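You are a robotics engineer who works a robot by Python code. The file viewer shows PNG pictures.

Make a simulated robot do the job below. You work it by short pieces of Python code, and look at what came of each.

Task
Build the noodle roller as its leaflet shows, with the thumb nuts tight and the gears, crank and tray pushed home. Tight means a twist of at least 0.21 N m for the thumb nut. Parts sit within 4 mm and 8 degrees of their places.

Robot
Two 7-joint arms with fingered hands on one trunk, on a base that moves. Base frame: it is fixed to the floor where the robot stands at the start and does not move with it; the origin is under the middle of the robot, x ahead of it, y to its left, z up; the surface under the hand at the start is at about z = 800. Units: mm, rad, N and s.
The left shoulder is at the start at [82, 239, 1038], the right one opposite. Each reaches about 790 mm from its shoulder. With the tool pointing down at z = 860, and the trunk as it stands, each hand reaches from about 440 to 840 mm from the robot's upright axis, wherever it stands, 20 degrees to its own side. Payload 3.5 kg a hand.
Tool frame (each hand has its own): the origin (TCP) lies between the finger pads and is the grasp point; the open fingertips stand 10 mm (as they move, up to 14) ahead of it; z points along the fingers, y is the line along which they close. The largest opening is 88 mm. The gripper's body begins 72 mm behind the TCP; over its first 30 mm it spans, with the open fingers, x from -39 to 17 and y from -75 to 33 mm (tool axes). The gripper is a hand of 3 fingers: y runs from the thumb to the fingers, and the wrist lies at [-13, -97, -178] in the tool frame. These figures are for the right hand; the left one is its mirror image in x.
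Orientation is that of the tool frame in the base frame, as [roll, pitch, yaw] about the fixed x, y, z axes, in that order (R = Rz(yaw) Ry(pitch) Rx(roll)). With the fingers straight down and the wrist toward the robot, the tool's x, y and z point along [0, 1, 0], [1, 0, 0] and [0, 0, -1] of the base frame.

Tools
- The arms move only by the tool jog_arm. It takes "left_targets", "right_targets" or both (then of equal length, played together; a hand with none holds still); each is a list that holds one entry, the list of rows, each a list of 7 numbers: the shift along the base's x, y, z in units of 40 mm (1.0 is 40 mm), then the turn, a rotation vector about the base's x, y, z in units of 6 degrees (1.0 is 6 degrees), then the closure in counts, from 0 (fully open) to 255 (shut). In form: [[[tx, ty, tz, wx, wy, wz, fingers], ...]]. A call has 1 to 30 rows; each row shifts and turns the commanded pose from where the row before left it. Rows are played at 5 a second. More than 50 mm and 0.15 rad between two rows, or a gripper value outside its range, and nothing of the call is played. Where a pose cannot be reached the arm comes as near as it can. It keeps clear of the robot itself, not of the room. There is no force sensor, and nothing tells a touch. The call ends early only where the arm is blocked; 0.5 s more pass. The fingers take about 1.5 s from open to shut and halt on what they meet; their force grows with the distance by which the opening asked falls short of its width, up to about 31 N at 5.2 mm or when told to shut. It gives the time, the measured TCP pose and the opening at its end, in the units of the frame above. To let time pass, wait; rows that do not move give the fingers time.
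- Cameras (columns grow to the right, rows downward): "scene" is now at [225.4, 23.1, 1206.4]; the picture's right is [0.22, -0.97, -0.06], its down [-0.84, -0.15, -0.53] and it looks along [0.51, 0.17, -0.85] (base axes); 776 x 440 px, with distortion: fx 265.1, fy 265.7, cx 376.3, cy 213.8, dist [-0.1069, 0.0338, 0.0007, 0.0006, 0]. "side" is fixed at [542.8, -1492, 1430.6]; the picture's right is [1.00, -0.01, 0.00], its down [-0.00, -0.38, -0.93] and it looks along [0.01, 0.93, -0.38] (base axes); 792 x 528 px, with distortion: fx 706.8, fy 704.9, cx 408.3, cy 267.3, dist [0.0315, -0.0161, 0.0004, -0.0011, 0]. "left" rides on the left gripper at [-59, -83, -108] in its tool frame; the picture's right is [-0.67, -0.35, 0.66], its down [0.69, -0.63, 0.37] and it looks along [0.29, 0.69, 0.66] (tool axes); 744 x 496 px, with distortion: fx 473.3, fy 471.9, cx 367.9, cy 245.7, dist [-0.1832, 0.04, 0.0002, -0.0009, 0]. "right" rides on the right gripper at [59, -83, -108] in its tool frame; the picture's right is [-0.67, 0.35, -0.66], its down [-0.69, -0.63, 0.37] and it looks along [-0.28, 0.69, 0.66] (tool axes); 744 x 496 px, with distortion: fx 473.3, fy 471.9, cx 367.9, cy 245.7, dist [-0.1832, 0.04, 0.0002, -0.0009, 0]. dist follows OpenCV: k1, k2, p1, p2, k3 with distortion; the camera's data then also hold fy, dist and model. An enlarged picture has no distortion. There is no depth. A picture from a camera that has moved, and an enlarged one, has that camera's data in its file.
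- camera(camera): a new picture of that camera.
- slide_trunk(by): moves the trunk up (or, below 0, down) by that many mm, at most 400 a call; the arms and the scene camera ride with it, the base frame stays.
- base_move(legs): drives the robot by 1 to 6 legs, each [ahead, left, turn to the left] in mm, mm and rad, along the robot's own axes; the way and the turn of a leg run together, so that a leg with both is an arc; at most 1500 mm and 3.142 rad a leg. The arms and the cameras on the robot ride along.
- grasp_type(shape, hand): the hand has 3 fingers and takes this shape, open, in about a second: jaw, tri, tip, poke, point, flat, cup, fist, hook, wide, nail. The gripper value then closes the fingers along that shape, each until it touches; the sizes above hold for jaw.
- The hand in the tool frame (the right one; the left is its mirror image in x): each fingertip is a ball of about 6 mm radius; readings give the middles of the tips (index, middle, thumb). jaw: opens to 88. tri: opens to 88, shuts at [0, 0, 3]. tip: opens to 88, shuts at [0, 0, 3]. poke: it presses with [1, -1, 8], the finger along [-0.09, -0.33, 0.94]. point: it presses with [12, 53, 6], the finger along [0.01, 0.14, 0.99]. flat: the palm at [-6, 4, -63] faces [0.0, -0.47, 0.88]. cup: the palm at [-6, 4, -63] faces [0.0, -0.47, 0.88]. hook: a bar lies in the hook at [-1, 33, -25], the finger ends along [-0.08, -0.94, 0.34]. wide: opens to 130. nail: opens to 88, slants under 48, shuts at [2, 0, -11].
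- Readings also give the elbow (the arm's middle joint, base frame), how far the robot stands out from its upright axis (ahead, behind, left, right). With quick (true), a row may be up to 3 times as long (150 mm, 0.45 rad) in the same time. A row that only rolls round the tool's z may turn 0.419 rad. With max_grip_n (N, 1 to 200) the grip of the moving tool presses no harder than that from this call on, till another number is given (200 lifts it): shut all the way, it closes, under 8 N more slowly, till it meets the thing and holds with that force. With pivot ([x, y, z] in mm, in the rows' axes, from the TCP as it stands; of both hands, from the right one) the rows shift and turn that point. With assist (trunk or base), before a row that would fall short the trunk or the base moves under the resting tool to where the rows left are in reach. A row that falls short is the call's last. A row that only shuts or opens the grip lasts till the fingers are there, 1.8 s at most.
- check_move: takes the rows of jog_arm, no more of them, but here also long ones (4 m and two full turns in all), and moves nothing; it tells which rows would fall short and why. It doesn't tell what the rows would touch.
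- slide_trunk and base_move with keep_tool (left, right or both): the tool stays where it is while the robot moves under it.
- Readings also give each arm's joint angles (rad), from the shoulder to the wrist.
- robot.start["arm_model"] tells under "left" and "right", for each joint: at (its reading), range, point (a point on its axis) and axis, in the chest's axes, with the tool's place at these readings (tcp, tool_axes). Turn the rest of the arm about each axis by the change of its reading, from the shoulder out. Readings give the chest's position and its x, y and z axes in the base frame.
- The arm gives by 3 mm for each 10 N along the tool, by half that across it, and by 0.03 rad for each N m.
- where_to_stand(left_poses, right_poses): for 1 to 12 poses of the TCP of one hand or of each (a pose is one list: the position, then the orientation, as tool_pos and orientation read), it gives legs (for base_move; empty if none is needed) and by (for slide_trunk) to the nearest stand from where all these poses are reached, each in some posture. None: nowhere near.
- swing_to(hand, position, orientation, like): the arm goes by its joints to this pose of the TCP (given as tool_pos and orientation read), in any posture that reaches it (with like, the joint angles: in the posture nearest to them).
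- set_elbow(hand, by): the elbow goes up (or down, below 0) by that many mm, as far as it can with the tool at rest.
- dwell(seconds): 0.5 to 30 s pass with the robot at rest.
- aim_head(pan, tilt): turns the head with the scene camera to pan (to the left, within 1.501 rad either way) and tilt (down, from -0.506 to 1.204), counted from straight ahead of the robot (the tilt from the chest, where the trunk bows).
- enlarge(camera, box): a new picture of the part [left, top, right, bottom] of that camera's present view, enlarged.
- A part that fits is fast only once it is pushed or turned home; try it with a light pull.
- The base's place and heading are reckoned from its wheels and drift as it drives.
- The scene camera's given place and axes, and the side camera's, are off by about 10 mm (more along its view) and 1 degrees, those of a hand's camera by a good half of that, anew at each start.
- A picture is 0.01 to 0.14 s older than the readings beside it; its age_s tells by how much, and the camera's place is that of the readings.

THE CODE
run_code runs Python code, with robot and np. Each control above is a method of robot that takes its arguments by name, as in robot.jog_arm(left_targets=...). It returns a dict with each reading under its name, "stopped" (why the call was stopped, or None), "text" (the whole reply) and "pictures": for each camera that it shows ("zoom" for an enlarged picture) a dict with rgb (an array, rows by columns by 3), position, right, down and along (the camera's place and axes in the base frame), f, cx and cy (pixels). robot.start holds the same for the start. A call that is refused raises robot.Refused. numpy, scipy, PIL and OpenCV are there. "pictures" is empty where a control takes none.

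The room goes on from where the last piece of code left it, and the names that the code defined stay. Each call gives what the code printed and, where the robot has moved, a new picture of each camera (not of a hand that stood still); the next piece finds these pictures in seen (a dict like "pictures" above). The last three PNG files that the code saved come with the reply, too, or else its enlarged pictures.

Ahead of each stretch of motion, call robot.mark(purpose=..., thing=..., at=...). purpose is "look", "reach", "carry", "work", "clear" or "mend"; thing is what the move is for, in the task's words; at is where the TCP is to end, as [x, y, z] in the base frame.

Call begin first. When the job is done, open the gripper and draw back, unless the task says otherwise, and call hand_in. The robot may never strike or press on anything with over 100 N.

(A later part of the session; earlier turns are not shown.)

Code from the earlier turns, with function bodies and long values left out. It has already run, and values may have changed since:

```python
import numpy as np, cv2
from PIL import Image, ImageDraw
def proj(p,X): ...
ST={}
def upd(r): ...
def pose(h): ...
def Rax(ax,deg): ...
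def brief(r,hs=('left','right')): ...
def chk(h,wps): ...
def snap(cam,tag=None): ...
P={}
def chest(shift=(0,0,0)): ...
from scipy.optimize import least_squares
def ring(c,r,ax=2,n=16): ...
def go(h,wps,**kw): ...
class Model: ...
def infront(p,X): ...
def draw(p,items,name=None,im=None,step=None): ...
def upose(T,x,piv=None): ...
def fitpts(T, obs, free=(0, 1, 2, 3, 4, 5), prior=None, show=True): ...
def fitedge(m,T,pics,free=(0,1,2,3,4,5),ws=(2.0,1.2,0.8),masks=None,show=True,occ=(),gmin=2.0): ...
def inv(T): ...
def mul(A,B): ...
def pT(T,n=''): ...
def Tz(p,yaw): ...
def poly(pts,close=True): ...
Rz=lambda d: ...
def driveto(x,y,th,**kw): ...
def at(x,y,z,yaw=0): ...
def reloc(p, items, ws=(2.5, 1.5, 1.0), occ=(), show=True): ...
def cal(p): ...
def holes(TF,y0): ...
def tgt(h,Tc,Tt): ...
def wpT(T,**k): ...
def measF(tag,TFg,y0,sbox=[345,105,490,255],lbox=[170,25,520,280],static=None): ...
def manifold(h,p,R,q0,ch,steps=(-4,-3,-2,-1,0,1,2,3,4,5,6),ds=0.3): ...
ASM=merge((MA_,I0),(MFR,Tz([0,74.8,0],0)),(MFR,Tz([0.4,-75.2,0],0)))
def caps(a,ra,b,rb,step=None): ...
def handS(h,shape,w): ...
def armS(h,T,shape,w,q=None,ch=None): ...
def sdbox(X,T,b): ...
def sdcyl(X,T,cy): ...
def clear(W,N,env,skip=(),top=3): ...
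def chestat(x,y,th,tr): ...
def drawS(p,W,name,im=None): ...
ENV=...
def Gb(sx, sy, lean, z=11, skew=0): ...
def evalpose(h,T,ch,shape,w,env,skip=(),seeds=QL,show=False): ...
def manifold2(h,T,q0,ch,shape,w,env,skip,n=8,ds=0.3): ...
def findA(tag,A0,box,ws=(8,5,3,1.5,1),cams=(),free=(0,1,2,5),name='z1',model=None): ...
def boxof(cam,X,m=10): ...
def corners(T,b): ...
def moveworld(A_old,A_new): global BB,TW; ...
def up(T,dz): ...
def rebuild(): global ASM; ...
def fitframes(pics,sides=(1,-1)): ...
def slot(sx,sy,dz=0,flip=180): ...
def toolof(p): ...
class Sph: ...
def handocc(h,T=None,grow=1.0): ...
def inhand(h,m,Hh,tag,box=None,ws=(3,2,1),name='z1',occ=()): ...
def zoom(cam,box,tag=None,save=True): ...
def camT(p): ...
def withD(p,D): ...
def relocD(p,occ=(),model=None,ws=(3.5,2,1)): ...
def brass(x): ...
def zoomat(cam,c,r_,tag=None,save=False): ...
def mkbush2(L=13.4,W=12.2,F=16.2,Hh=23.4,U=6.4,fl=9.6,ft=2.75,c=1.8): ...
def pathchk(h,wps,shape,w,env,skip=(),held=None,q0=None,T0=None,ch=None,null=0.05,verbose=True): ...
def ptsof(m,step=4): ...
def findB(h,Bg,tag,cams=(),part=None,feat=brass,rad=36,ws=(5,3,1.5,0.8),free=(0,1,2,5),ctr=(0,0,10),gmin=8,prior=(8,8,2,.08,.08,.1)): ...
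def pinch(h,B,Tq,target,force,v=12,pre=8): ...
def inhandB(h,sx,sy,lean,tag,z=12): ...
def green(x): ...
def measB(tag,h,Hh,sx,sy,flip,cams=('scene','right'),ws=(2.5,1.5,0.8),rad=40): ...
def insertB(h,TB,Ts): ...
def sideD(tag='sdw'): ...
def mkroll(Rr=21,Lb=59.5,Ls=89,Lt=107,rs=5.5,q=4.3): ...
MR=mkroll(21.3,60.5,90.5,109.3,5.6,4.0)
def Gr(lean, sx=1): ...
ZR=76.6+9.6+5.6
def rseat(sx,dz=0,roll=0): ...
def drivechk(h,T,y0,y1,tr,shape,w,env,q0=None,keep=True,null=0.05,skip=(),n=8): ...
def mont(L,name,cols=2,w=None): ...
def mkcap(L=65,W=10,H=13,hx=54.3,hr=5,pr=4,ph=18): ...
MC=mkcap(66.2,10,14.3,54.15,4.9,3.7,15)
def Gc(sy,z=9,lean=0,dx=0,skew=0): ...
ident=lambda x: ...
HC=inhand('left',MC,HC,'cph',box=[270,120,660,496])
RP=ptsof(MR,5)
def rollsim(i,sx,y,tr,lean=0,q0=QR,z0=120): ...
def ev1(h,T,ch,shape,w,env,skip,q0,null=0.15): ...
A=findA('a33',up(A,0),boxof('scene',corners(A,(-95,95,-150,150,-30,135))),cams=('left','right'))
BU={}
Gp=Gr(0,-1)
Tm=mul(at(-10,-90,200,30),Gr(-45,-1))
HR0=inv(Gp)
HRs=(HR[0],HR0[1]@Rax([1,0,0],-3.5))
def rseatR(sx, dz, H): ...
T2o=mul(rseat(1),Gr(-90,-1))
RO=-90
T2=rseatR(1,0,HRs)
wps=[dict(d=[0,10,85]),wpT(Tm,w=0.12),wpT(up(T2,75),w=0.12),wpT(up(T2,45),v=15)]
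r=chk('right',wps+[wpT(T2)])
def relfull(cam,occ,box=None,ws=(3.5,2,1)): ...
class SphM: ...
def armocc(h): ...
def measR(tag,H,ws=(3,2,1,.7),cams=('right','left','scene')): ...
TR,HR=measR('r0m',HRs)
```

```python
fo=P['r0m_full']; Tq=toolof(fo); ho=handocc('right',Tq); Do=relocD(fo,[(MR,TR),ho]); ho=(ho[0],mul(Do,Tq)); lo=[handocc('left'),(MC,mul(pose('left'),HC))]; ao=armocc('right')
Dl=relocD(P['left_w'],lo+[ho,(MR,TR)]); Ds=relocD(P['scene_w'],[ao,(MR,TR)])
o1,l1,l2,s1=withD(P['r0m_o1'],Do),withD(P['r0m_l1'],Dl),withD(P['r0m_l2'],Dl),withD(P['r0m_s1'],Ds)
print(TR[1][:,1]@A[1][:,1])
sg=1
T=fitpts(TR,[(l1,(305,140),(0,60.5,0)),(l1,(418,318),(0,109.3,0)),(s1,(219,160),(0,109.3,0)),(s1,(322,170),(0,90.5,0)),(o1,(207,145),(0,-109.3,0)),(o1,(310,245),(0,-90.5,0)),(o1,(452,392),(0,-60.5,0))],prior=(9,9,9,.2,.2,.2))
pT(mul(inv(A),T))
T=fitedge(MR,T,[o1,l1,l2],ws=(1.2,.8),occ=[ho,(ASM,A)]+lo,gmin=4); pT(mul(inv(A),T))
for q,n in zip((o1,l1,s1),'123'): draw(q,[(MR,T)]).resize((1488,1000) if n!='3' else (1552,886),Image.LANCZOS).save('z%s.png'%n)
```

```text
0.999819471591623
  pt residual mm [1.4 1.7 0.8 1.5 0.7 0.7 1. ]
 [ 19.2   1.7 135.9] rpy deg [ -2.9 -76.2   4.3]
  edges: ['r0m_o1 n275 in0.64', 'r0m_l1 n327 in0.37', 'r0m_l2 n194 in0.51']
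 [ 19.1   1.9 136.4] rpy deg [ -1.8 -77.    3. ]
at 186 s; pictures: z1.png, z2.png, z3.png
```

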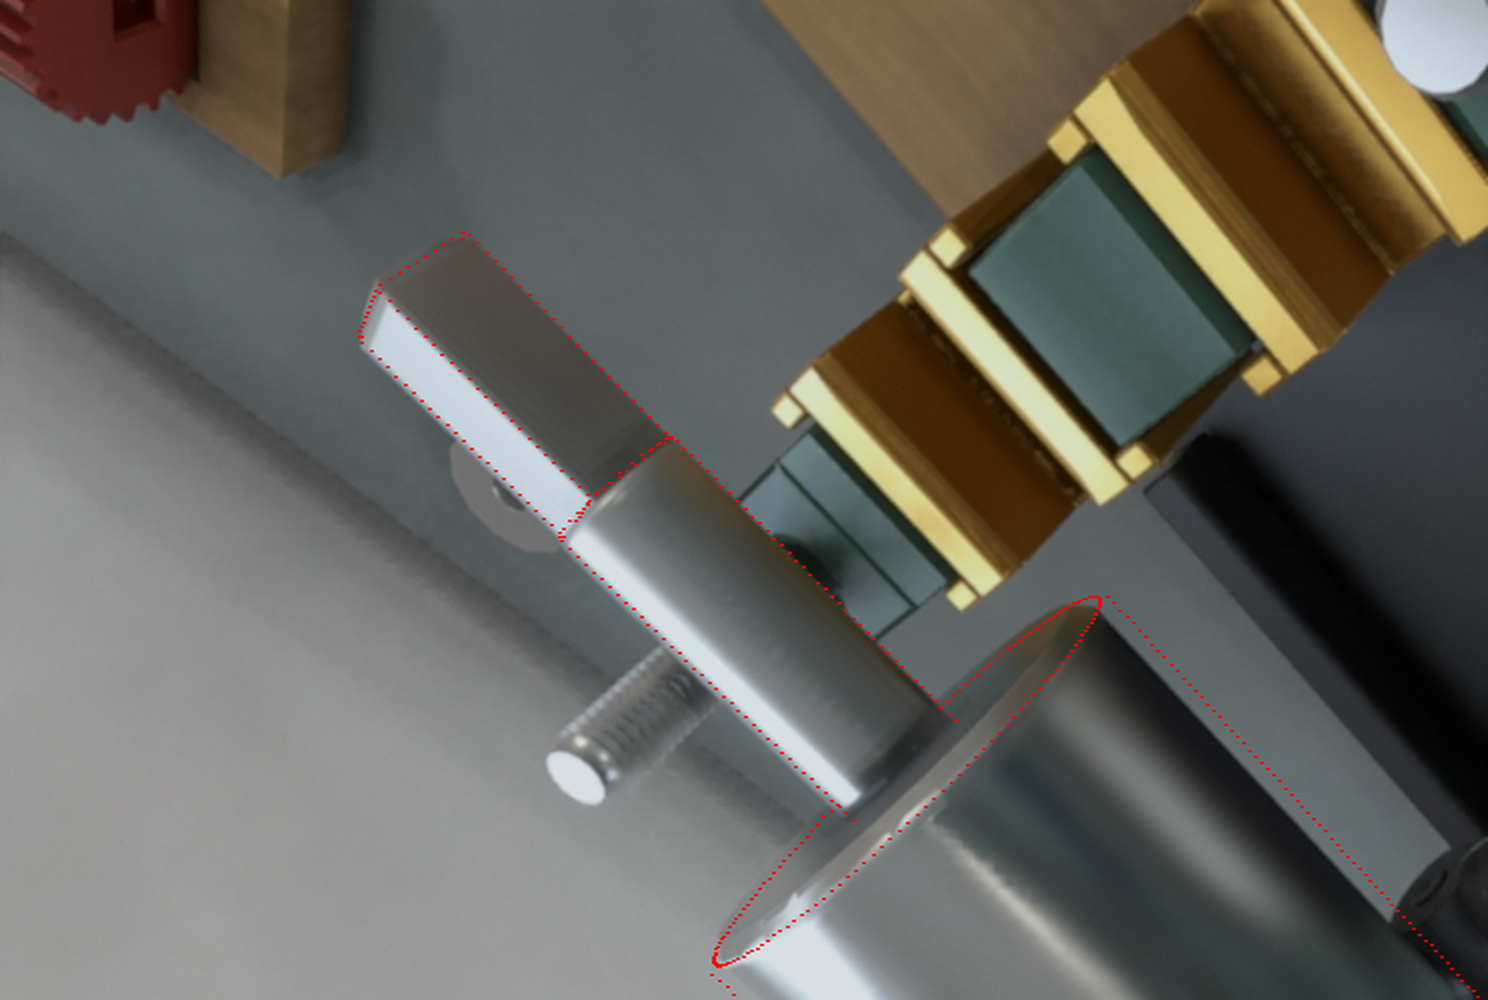

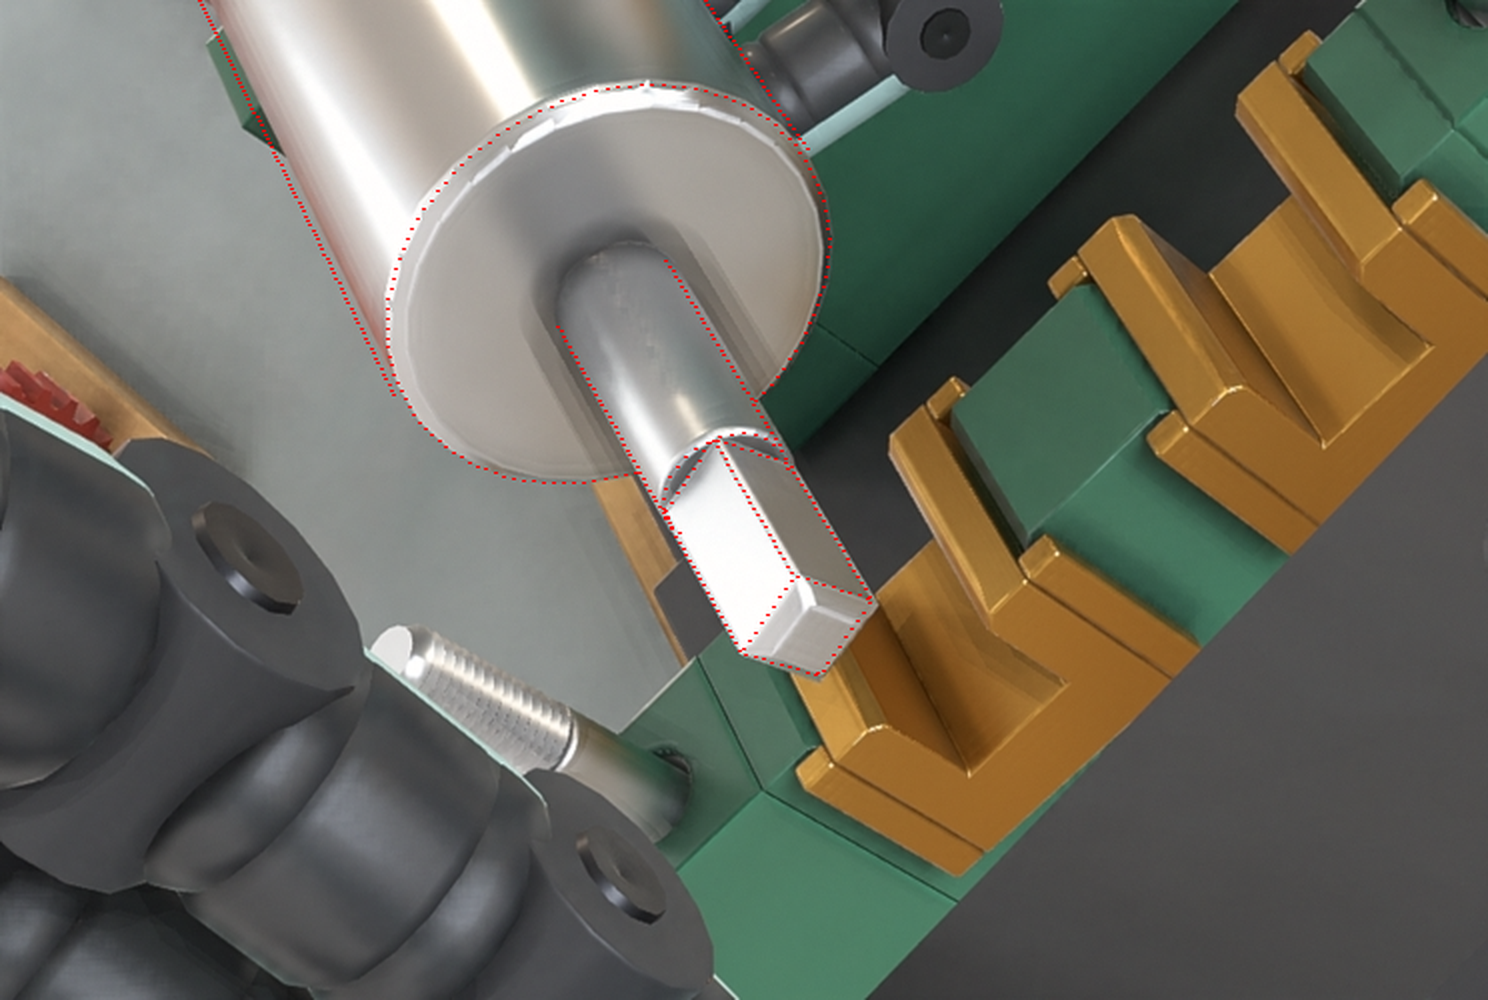

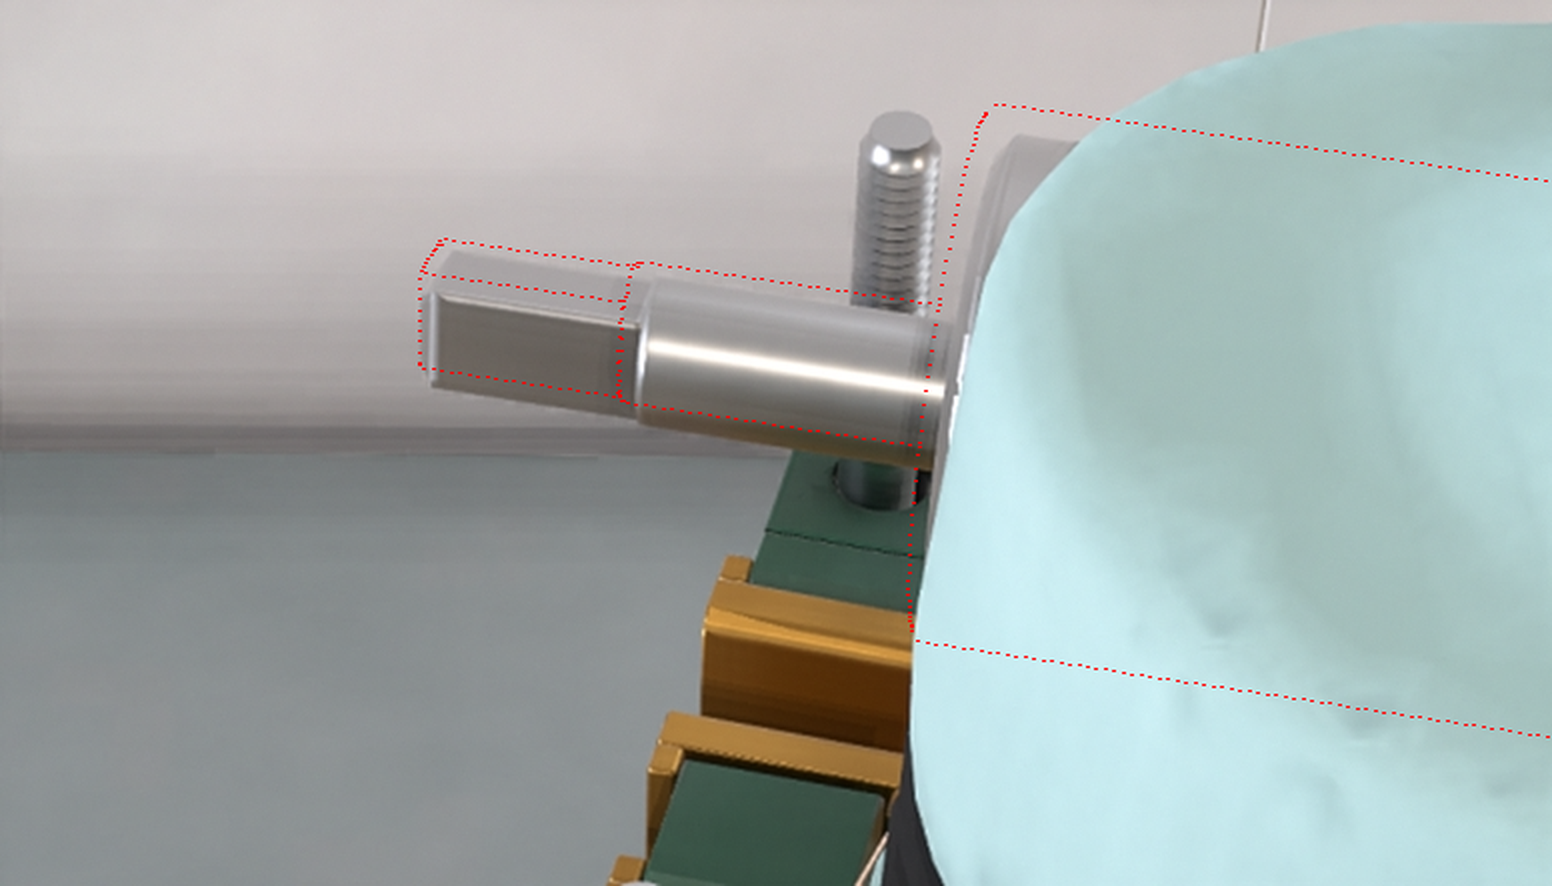

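```python
def edgesof(m,o):
    E=list(m.edges)
    for ax,c,r,a0,a1 in m.cyls:
        e=np.eye(3)[ax]; c=np.array(c,float); v=o-c; v-=e*(v@e); L=np.linalg.norm(v); v/=L; n=np.cross(e,v); cs=min(r/L,.99)
        for sg in(1,-1):
            q=c+r*(cs*v+sg*np.sqrt(1-cs*cs)*n); q=q-e*(q@e); E.append((q+e*a0,q+e*a1))
    return np.array(E)
def fitshape(mk,par,sig,T,pics,free=(0,1,2,3,4,5),ws=(2,1.2,.8),occ=(),gmin=3,feat=None,prior=(5,5,5,.08,.08,.08),occs=None):
    free=list(free); pics=[cal(p) for p in pics]; par=np.array(par,float); par0=par.copy(); sig=np.array(sig,float)
    G=[cv2.GaussianBlur(p['rgb'].astype(np.float32) if feat is None else np.dstack([feat(p['rgb'].astype(np.float32))]*3)/1.73,(0,0),1.0) for p in pics]
    for w in ws:
        t,R=T; OB=[]; m=mk(*par)
        for k,(p,g) in enumerate(zip(pics,G)):
            o=(p['position']-t)@R; mmpx=np.linalg.norm(o)/p['f']; E=edgesof(m,o); dE=np.array([(edgesof(mk(*(par+0.05*e)),o)-E)/0.05 for e in np.eye(len(par))])
            Ls=np.linalg.norm(E[:,1]-E[:,0],axis=1); ns=np.maximum(1,(Ls/max(0.7,5*mmpx)).astype(int)); ei=np.repeat(np.arange(len(E)),ns); tt=np.concatenate([(np.arange(n)+.5)/n for n in ns])[:,None]
            X=E[ei,0]*(1-tt)+E[ei,1]*tt; dX=dE[:,ei,0]*(1-tt)+dE[:,ei,1]*tt; D=(E[ei,1]-E[ei,0])/(Ls[ei,None]+1e-9); W=X@R.T+t; ok=infront(p,W)&m.vis(X,o)
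            for om,(ot,oR) in list(occ)+(occs[k] if occs else []): ok&=om.vis((W-ot)@oR,(p['position']-ot)@oR)
            X,D,W,dX=X[ok],D[ok],W[ok],dX[:,ok]
            if len(X)==0: continue
            uv=proj(p,W); tg=proj(p,W+0.2*D@R.T)-uv; tg/=np.linalg.norm(tg,axis=1,keepdims=True)+1e-9; nr=np.c_[-tg[:,1],tg[:,0]]
            sc_=np.linalg.norm(W-p['position'],axis=1)/p['f']; wp=max(2.5,w/mmpx); s=np.arange(-np.ceil(wp)-1,np.ceil(wp)+1.01,0.5); pr=0
            for o_ in(-2,0,2):
                Q=(uv+o_*tg)[:,None]+s[None,:,None]*nr[:,None]; pr=pr+cv2.remap(g,Q[...,0].astype(np.float32),Q[...,1].astype(np.float32),cv2.INTER_LINEAR)/3
            gr=np.linalg.norm(pr[:,2:]-pr[:,:-2],axis=2); ss=s[1:-1]; j=(gr*np.exp(-0.5*(ss/wp)**2)).argmax(1); i=np.arange(len(j))
            for _ in range(4):
                j=np.clip(j,1,len(ss)-2); j=np.where(gr[i,j+1]>gr[i,j],j+1,np.where(gr[i,j-1]>gr[i,j],j-1,j))
            H_,W_=g.shape[:2]; ok=(j>0)&(j<len(ss)-1)&(gr[i,j]>gmin)&(uv[:,0]>wp+3)&(uv[:,1]>wp+3)&(uv[:,0]<W_-wp-3)&(uv[:,1]<H_-wp-3); j=np.clip(j,1,len(ss)-2)
            off=ss[j]+0.25*(gr[i,j-1]-gr[i,j+1])/np.minimum(gr[i,j-1]-2*gr[i,j]+gr[i,j+1],-1e-6)
            if ok.sum(): OB.append((p,X[ok],dX[:,ok],(uv+off[:,None]*nr)[ok],nr[ok],sc_[ok],max(0.15,0.6*mmpx)))
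        nf=len(free)
        def f(y):
            x=np.zeros(6); x[free]=y[:nf]; t,R=upose(T,x); dp=y[nf:]
            return np.concatenate([((proj(p,(X+np.tensordot(dp,dX,1))@R.T+t)-u)*n).sum(1)*c/sg for p,X,dX,u,n,c,sg in OB]+[y[:nf]/np.array(prior)[free],(par+dp-par0)/sig])
        s=least_squares(f,np.zeros(nf+len(par)),loss='cauchy',f_scale=max(1,w*1.2),x_scale=np.r_[np.array([1,1,1,.01,.01,.01])[free],np.ones(len(par))],max_nfev=25); x=np.zeros(6); x[free]=s.x[:nf]; T=upose(T,x); par=par+s.x[nf:]
    k=0; out=[]
    for p,X,dX,u,n,c,sg in OB: r=np.abs(s.fun[k:k+len(X)]); k+=len(X); out.append('%s n%d in%.2f'%(p['tag'],len(X),(r<1.5).mean()))
    print('  shape:',par.round(2),out); return T,par
def mkroll2(Rr=20.8,Lb=59.8,Ls=89.8,Lt=109.6,rs=5.6,q=4.0,c=1.0):
    E=[]
    for s in(1,-1):
        E+=ring([0,s*Lb,0],Rr-c,1,32)+ring([0,s*Ls,0],rs,1,16)+ring([0,s*Lb,0],rs,1,16)
        E+=[((a*q,s*(Ls+.5),b*q),(a*q,s*(Lt-1),b*q)) for a in(1,-1) for b in(1,-1)]+poly([(a*(q-.5),s*Lt,b*(q-.5)) for a,b in((1,1),(1,-1),(-1,-1),(-1,1))])
    return Model([(-q,q,Ls,Lt,-q,q),(-q,q,-Lt,-Ls,-q,q)],E,[(1,(0,0,0),Rr,-Lb+c,Lb-c),(1,(0,0,0),rs,Lb,Ls),(1,(0,0,0),rs,-Ls,-Lb)])
T3,par=fitshape(lambda *a:mkroll2(*a),[20.8,59.8,89.8,109.6,5.6,4.0],[1,1,1,1,.5,.5],(T[0]-A[1]@[0.7,0.7,0.7],T[1]),[o1,l1,l2,s1],ws=(1.5,1.2,.8,.6),occ=[ho,(ASM,A)]+lo,occs=[[],[],[],[ao]],gmin=3)
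MR2=mkroll2(*par); pT(mul(inv(A),T3))
for q,n in zip((o1,l1,s1),'123'): draw(q,[(MR2,T3),(ASM,A)]).resize((1488,1000) if n!='3' else (1552,886),Image.LANCZOS).save('z%s.png'%n)
```

```text
shape: [ 20.81  60.33  89.46 108.83   5.96   3.98] ['r0m_o1 n271 in0.53', 'r0m_l1 n334 in0.67', 'r0m_l2 n201 in0.78', 'r0m_s1 n116 in0.63']
 [ 19.    1.3 135.7] rpy deg [ -7.1 -78.9   7.7]
at 186 s; pictures: z1.png, z2.png, z3.png
```

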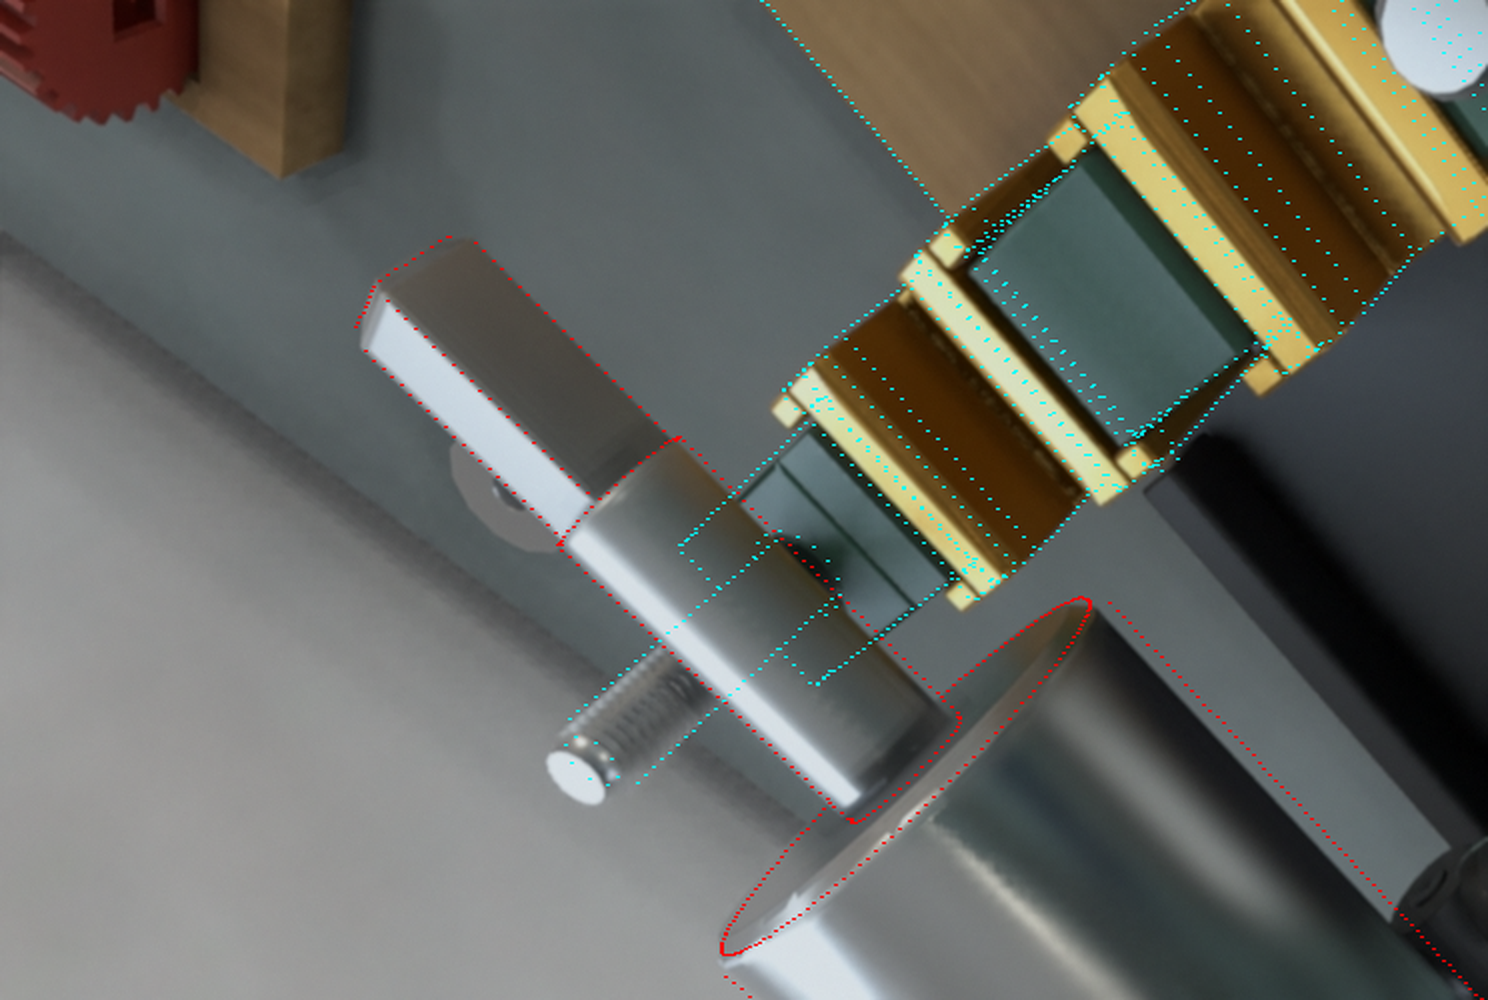

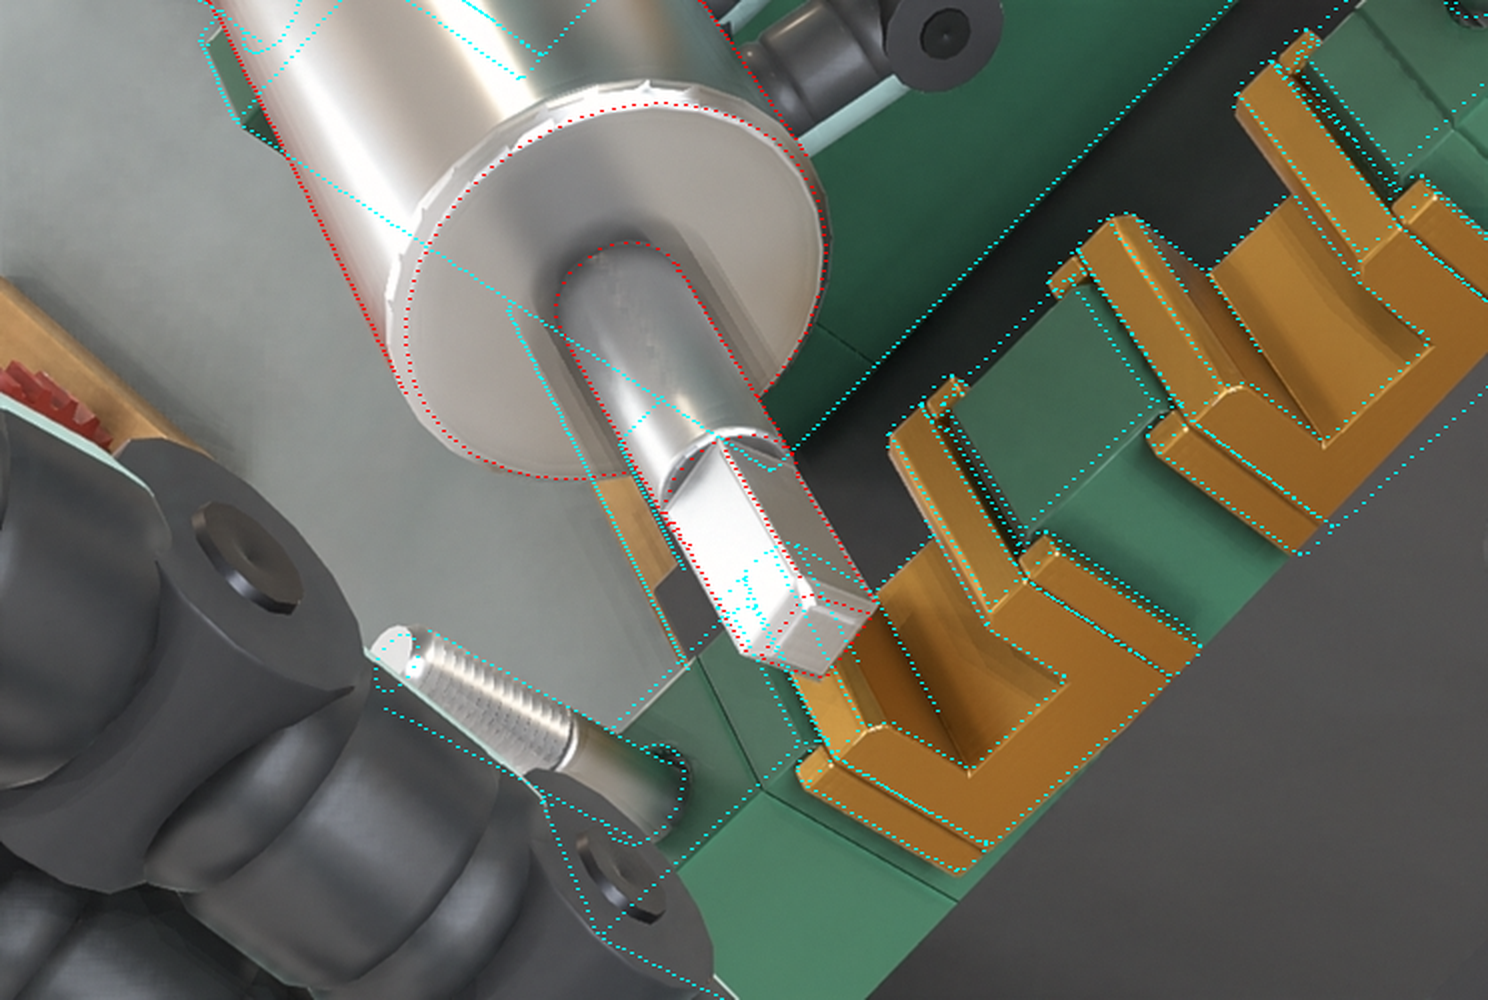

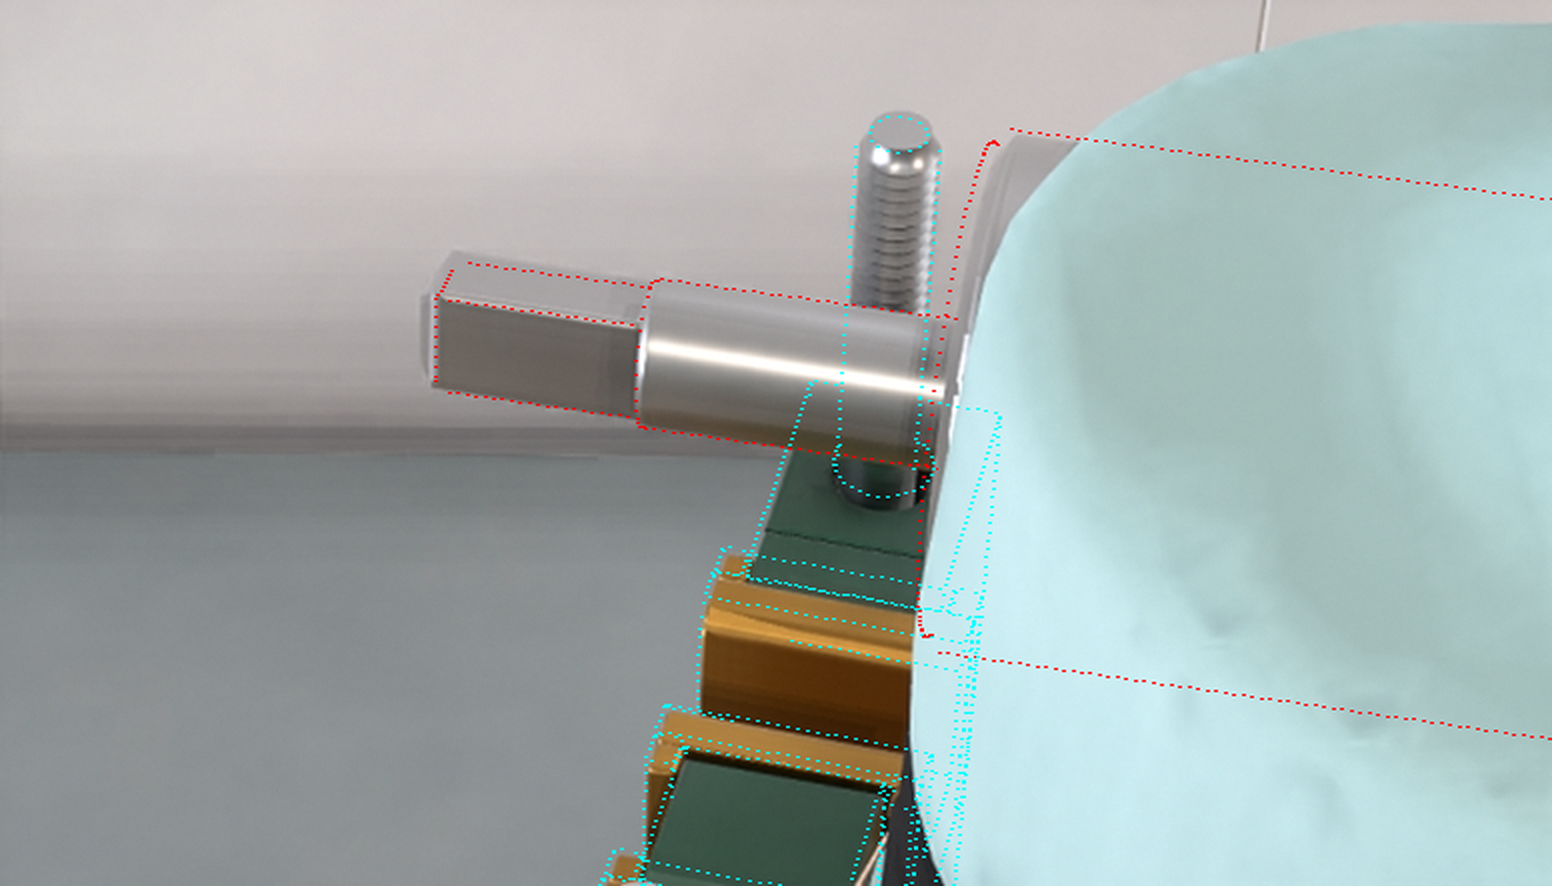

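```python
MR=mkroll2(20.6,59.8,89.5,109.3,5.8,4.0); RP=ptsof(MR,5); TR=(T3[0]-A[1]@[0,0.4,0],T3[1]); HR=mul(inv(ho[1]),TR)
def rrel(T):
    rel=mul(inv(A),T); sg=np.sign(rel[1][1,1]); sq=np.degrees(np.arctan2(rel[1][0,2],rel[1][2,2]))
    print('   L',(rel[0]+rel[1]@[0,sg*75,0]).round(1),'R',(rel[0]+rel[1]@[0,-sg*75,0]).round(1),'centre',rel[0].round(1),'roll %.1f'%((sq+45)%90-45))
rrel(TR)
def rseat2(sx,dz=0,roll=-90):
    a,b=BU[sx,1][0],BU[sx,-1][0]; c=(a+b)/2; yaw=np.degrees(np.arctan2(-(a-b)[0],(a-b)[1]))
    return mul(at(c[0],c[1],ZR+dz,yaw),(np.zeros(3),Rax([0,1,0],roll)))
Tt=tgt('right',TR,rseat2(1,32)); Tf=tgt('right',TR,rseat2(1,0)); pT(Tt)
chk('right',[wpT(Tt),wpT(Tf),dict(d=A[1]@[-70,0,3])])
manifold2('right',Tf,ST['right_joint angles'],chest(),'jaw',54,{k:ENV[k] for k in('spindle','asm','tray')},[],n=4)
```

```text
L [ 18.   75.9 134. ] R [ 20.  -74.1 137.5] centre [ 19.    0.9 135.7] roll 11.0
 [567.1 780.7 956.6] rpy deg [-78.9   0.8 -95.4]
right 3 rows: every row is in reach
right fingertips at the last pose, as now bent (base frame): [[504.0, 786.0, 906.0], [506.0, 801.0, 907.0], [494.0, 792.0, 952.0]]
    [ 2.51  0.39 -2.4   2.07 -2.75  1.41  2.32] m 0.11 [ 351.  684. 1243.] [(30.8, 'asm', 'cam'), (100.0, 'tray', 'ring')]
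    [ 2.6   0.27 -2.5   2.06 -2.67  1.27  2.49] m 0.07 [ 328.  719. 1254.] [(30.8, 'asm', 'cam'), (100.0, 'tray', 'ring')]
at 186 s; pictures: scene, side
```

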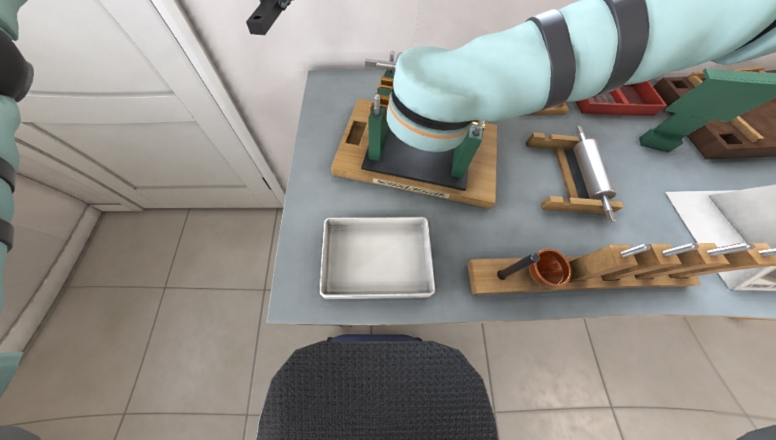

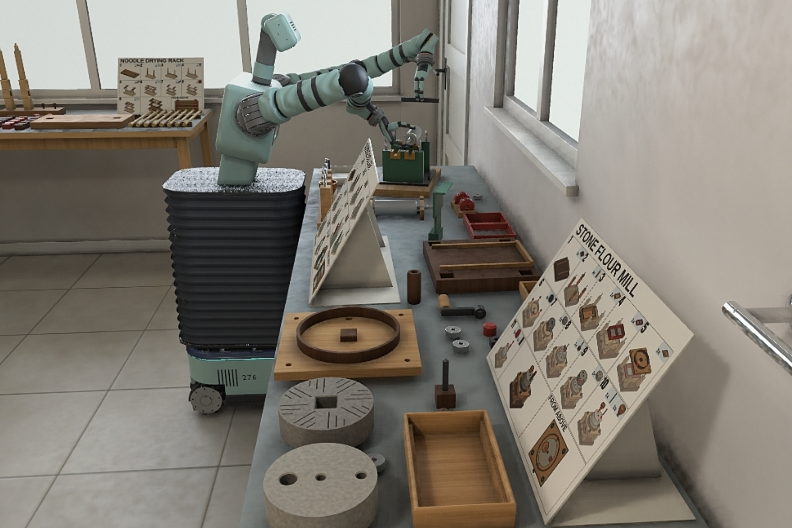

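```python
r=upd(robot.set_elbow(hand='right',by=55)); brief(r,['right'])
go('right',[wpT(Tt,w=0.06,v=5)])
def measR(tag,H,ws=(2,1.2,.8,.6),dz=12):
    fo=snap('right',tag+'_full'); Tq=toolof(fo); T0=mul(Tq,H); ho=handocc('right',Tq)
    Do=relocD(fo,[(MR,T0),ho],ws=(3.5,2,1,.7)); T0=mul(Do,T0); ho=(ho[0],mul(Do,Tq)); lo=[handocc('left')]+([(MC,mul(pose('left'),HC))] if HC is not None else []); ao=armocc('right')
    e=lambda s:T0[0]+T0[1]@[0,s,0]-[0,0,dz]
    sg=1 if (T0[1][:,1]@A[1][:,1])>0 else -1
    pics=[withD(zoomat('right',e(-sg*78),45,tag+'_o1'),Do)]
    Dl=relfull('left',lo+[ho,(MR,T0)]); pics+=[withD(zoomat('left',e(sg*78),50,tag+'_l1'),Dl),withD(zoomat('left',e(-sg*78),50,tag+'_l2'),Dl)]
    Ds=relfull('scene',[ao,(MR,T0)],boxof('scene',corners(A,(-95,95,-150,150,-30,135)))); pics+=[withD(zoomat('scene',e(sg*78),50,tag+'_s1'),Ds)]
    T,_=fitshape(lambda z:MR,[0],[1],T0,pics,ws=ws,occ=[ho,(ASM,A)]+lo,occs=[[],[],[],[ao]],gmin=3); rrel(T)
    mont([draw(q,[(MR,T),(ASM,A)]) for q in pics],'z1')
    return T,mul(inv(ho[1]),T)
TR,HR=measR('r0n',HR); pT(HR)
```

```text
right p [564.1 784.8 967.7] y [-0.    -0.002 -1.   ] z [ 0.996 -0.088 -0.   ] w 32.6 q [ 2.33  0.77 -1.96  2.1  -2.64  1.57  1.7 ] elb [ 369.  574. 1227.]
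t 187.3 base [-17.3, 826.9, 0.081] chest [35.7, 829.6, 1058.4]
right p [567.1 781.4 957. ] y [ 0.196 -0.01  -0.98 ] z [ 0.976 -0.095  0.197] w 32.8 q [ 2.39  0.62 -2.15  2.12 -2.87  1.64  1.95] elb [ 369.  617. 1232.]
t 188.6 base [-17.4, 826.9, 0.081] chest [36.7, 830.7, 1056.6]
   right meas-cmd [-0.   0.7  0.4] [-0.32 -0.25 -0.02]
  shape: [0.] ['r0n_o1 n264 in0.53', 'r0n_l1 n346 in0.59', 'r0n_l2 n185 in0.56', 'r0n_s1 n196 in0.39']
   L [ 22.6  75.7 124.5] R [ 24.1 -74.3 125.4] centre [ 23.3   0.7 124.9] roll 1.1
 [-2.5 -1.8 -2.2] rpy deg [177.1 -11.1 -90.3]
at 189 s; pictures: scene, right, side, z1.png
```

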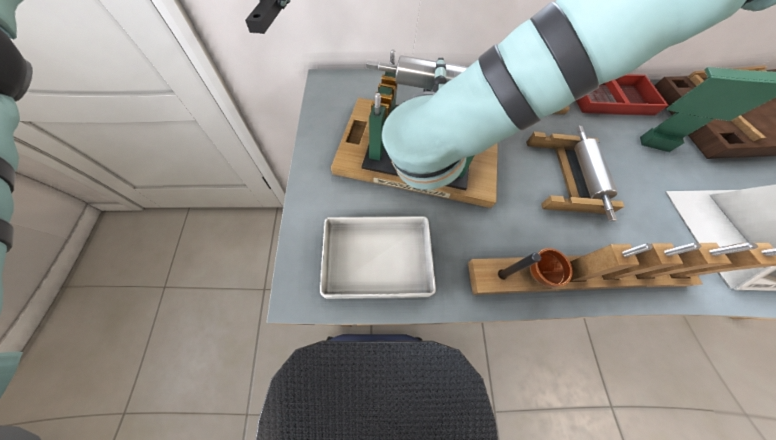

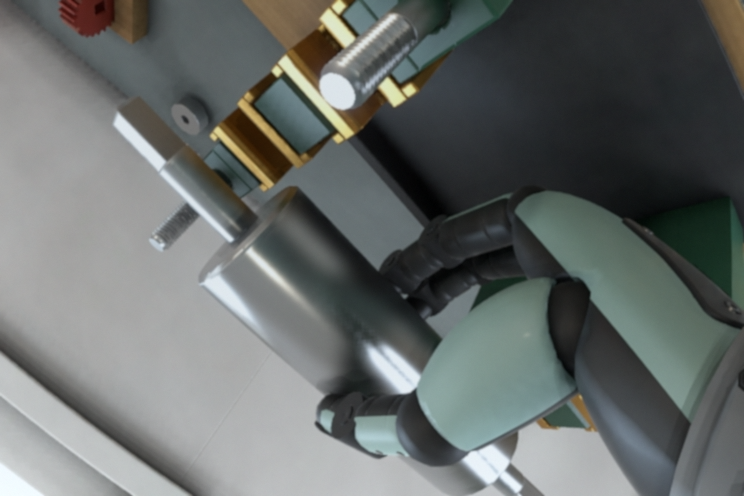

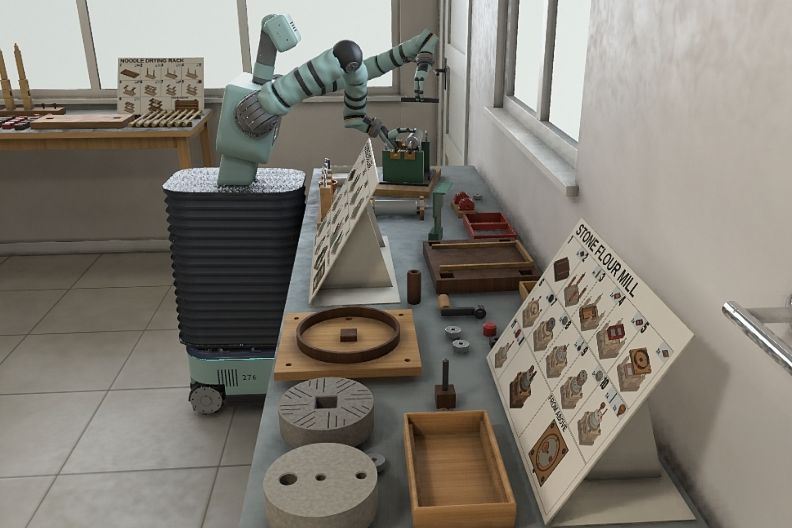

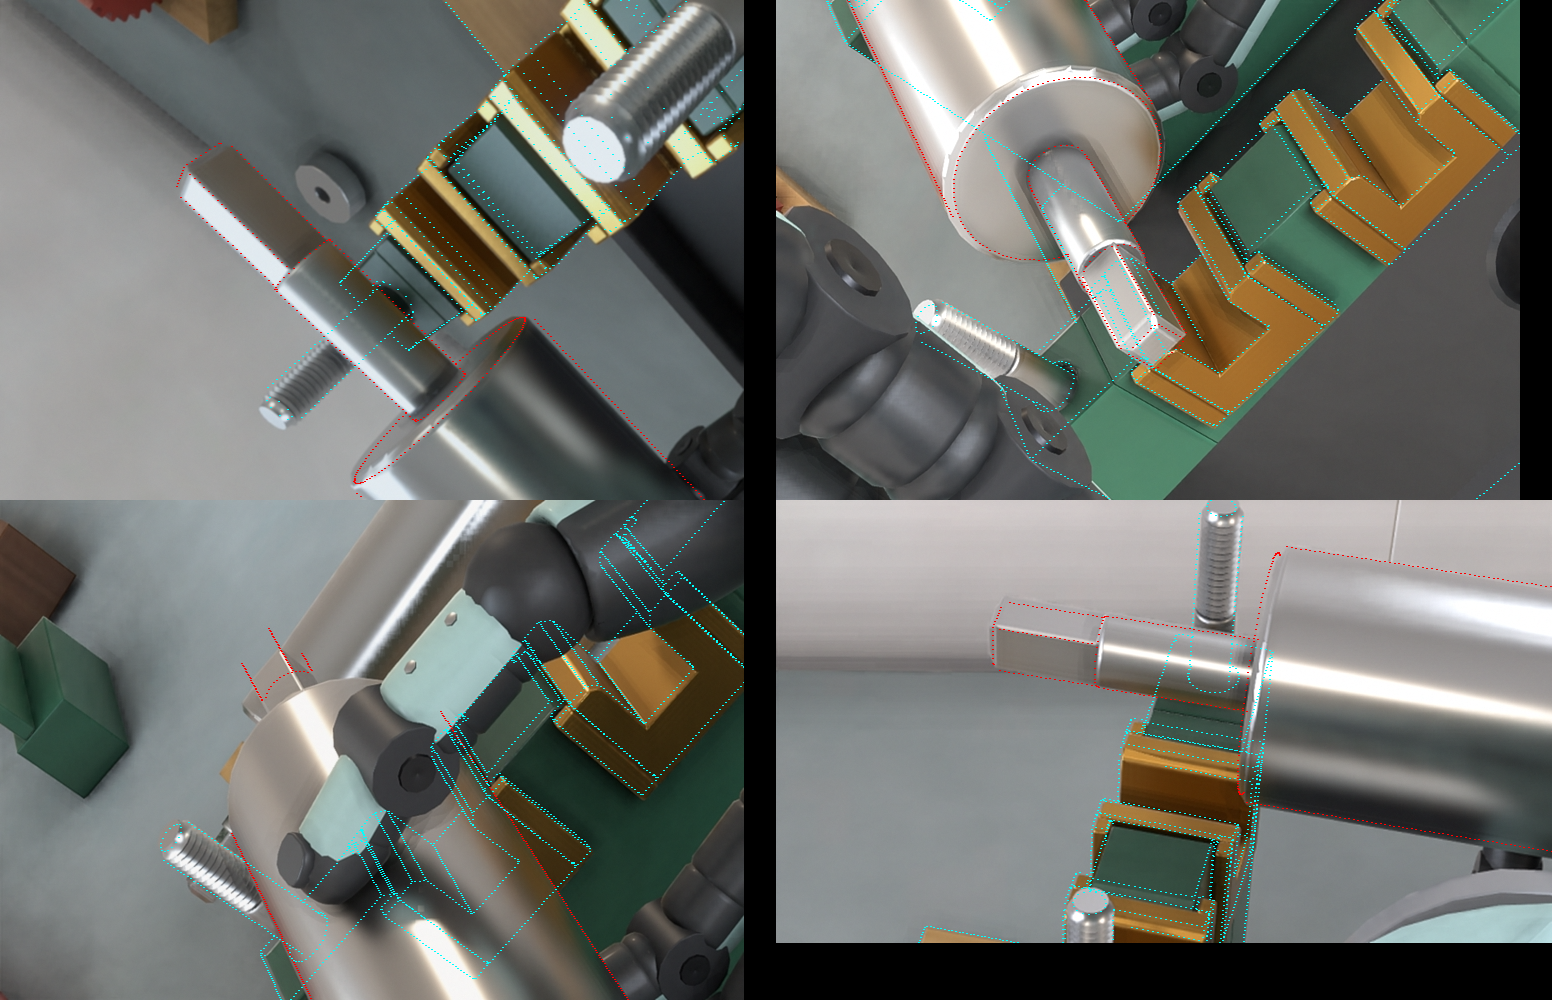

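```python
Tt=tgt('right',TR,rseat2(1,31)); Tf=tgt('right',TR,rseat2(1,1.5))
r=chk('right',[wpT(Tt),wpT(Tf)])
go('right',[wpT(Tt),dict(d=[0,0,-8],v=3),wpT(Tf,v=5.5)]); print(ST['right_fingertips'])
TR,HR=measR('r0o',HR,dz=0); pT(HR)
```

```text
right 2 rows: every row is in reach
right fingertips at the last pose, as now bent (base frame): [[574.0, 776.0, 902.0], [576.0, 791.0, 903.0], [563.0, 781.0, 949.0]]
right p [566.3 780.8 923.6] y [ 0.214 -0.005 -0.977] z [ 0.972 -0.099  0.213] w 32.4 q [ 2.41  0.47 -2.3   2.08 -2.87  1.57  2.17] elb [ 365.  657. 1227.]
t 190.7 base [-17.4, 826.9, 0.081] chest [34.6, 829.9, 1058.4]
   right meas-cmd [-0.4  1.3 -1.3] [-0.21 -0.09  0.09]
[[5.8, 23.5, 4.0], [-10.7, 23.7, 4.3], [-0.7, -24.7, 1.7]]
  shape: [0.] ['r0o_o1 n147 in0.82', 'r0o_l1 n199 in0.71', 'r0o_l2 n72 in0.49', 'r0o_s1 n249 in0.56']
   L [21.3 74.2 94.3] R [ 22.  -75.8  93.2] centre [21.7 -0.8 93.7] roll -8.1
 [-2.9 -1.2 -0.5] rpy deg [177.4  -4.1 -91.1]
at 191 s; pictures: scene, right, side, z1.png
```

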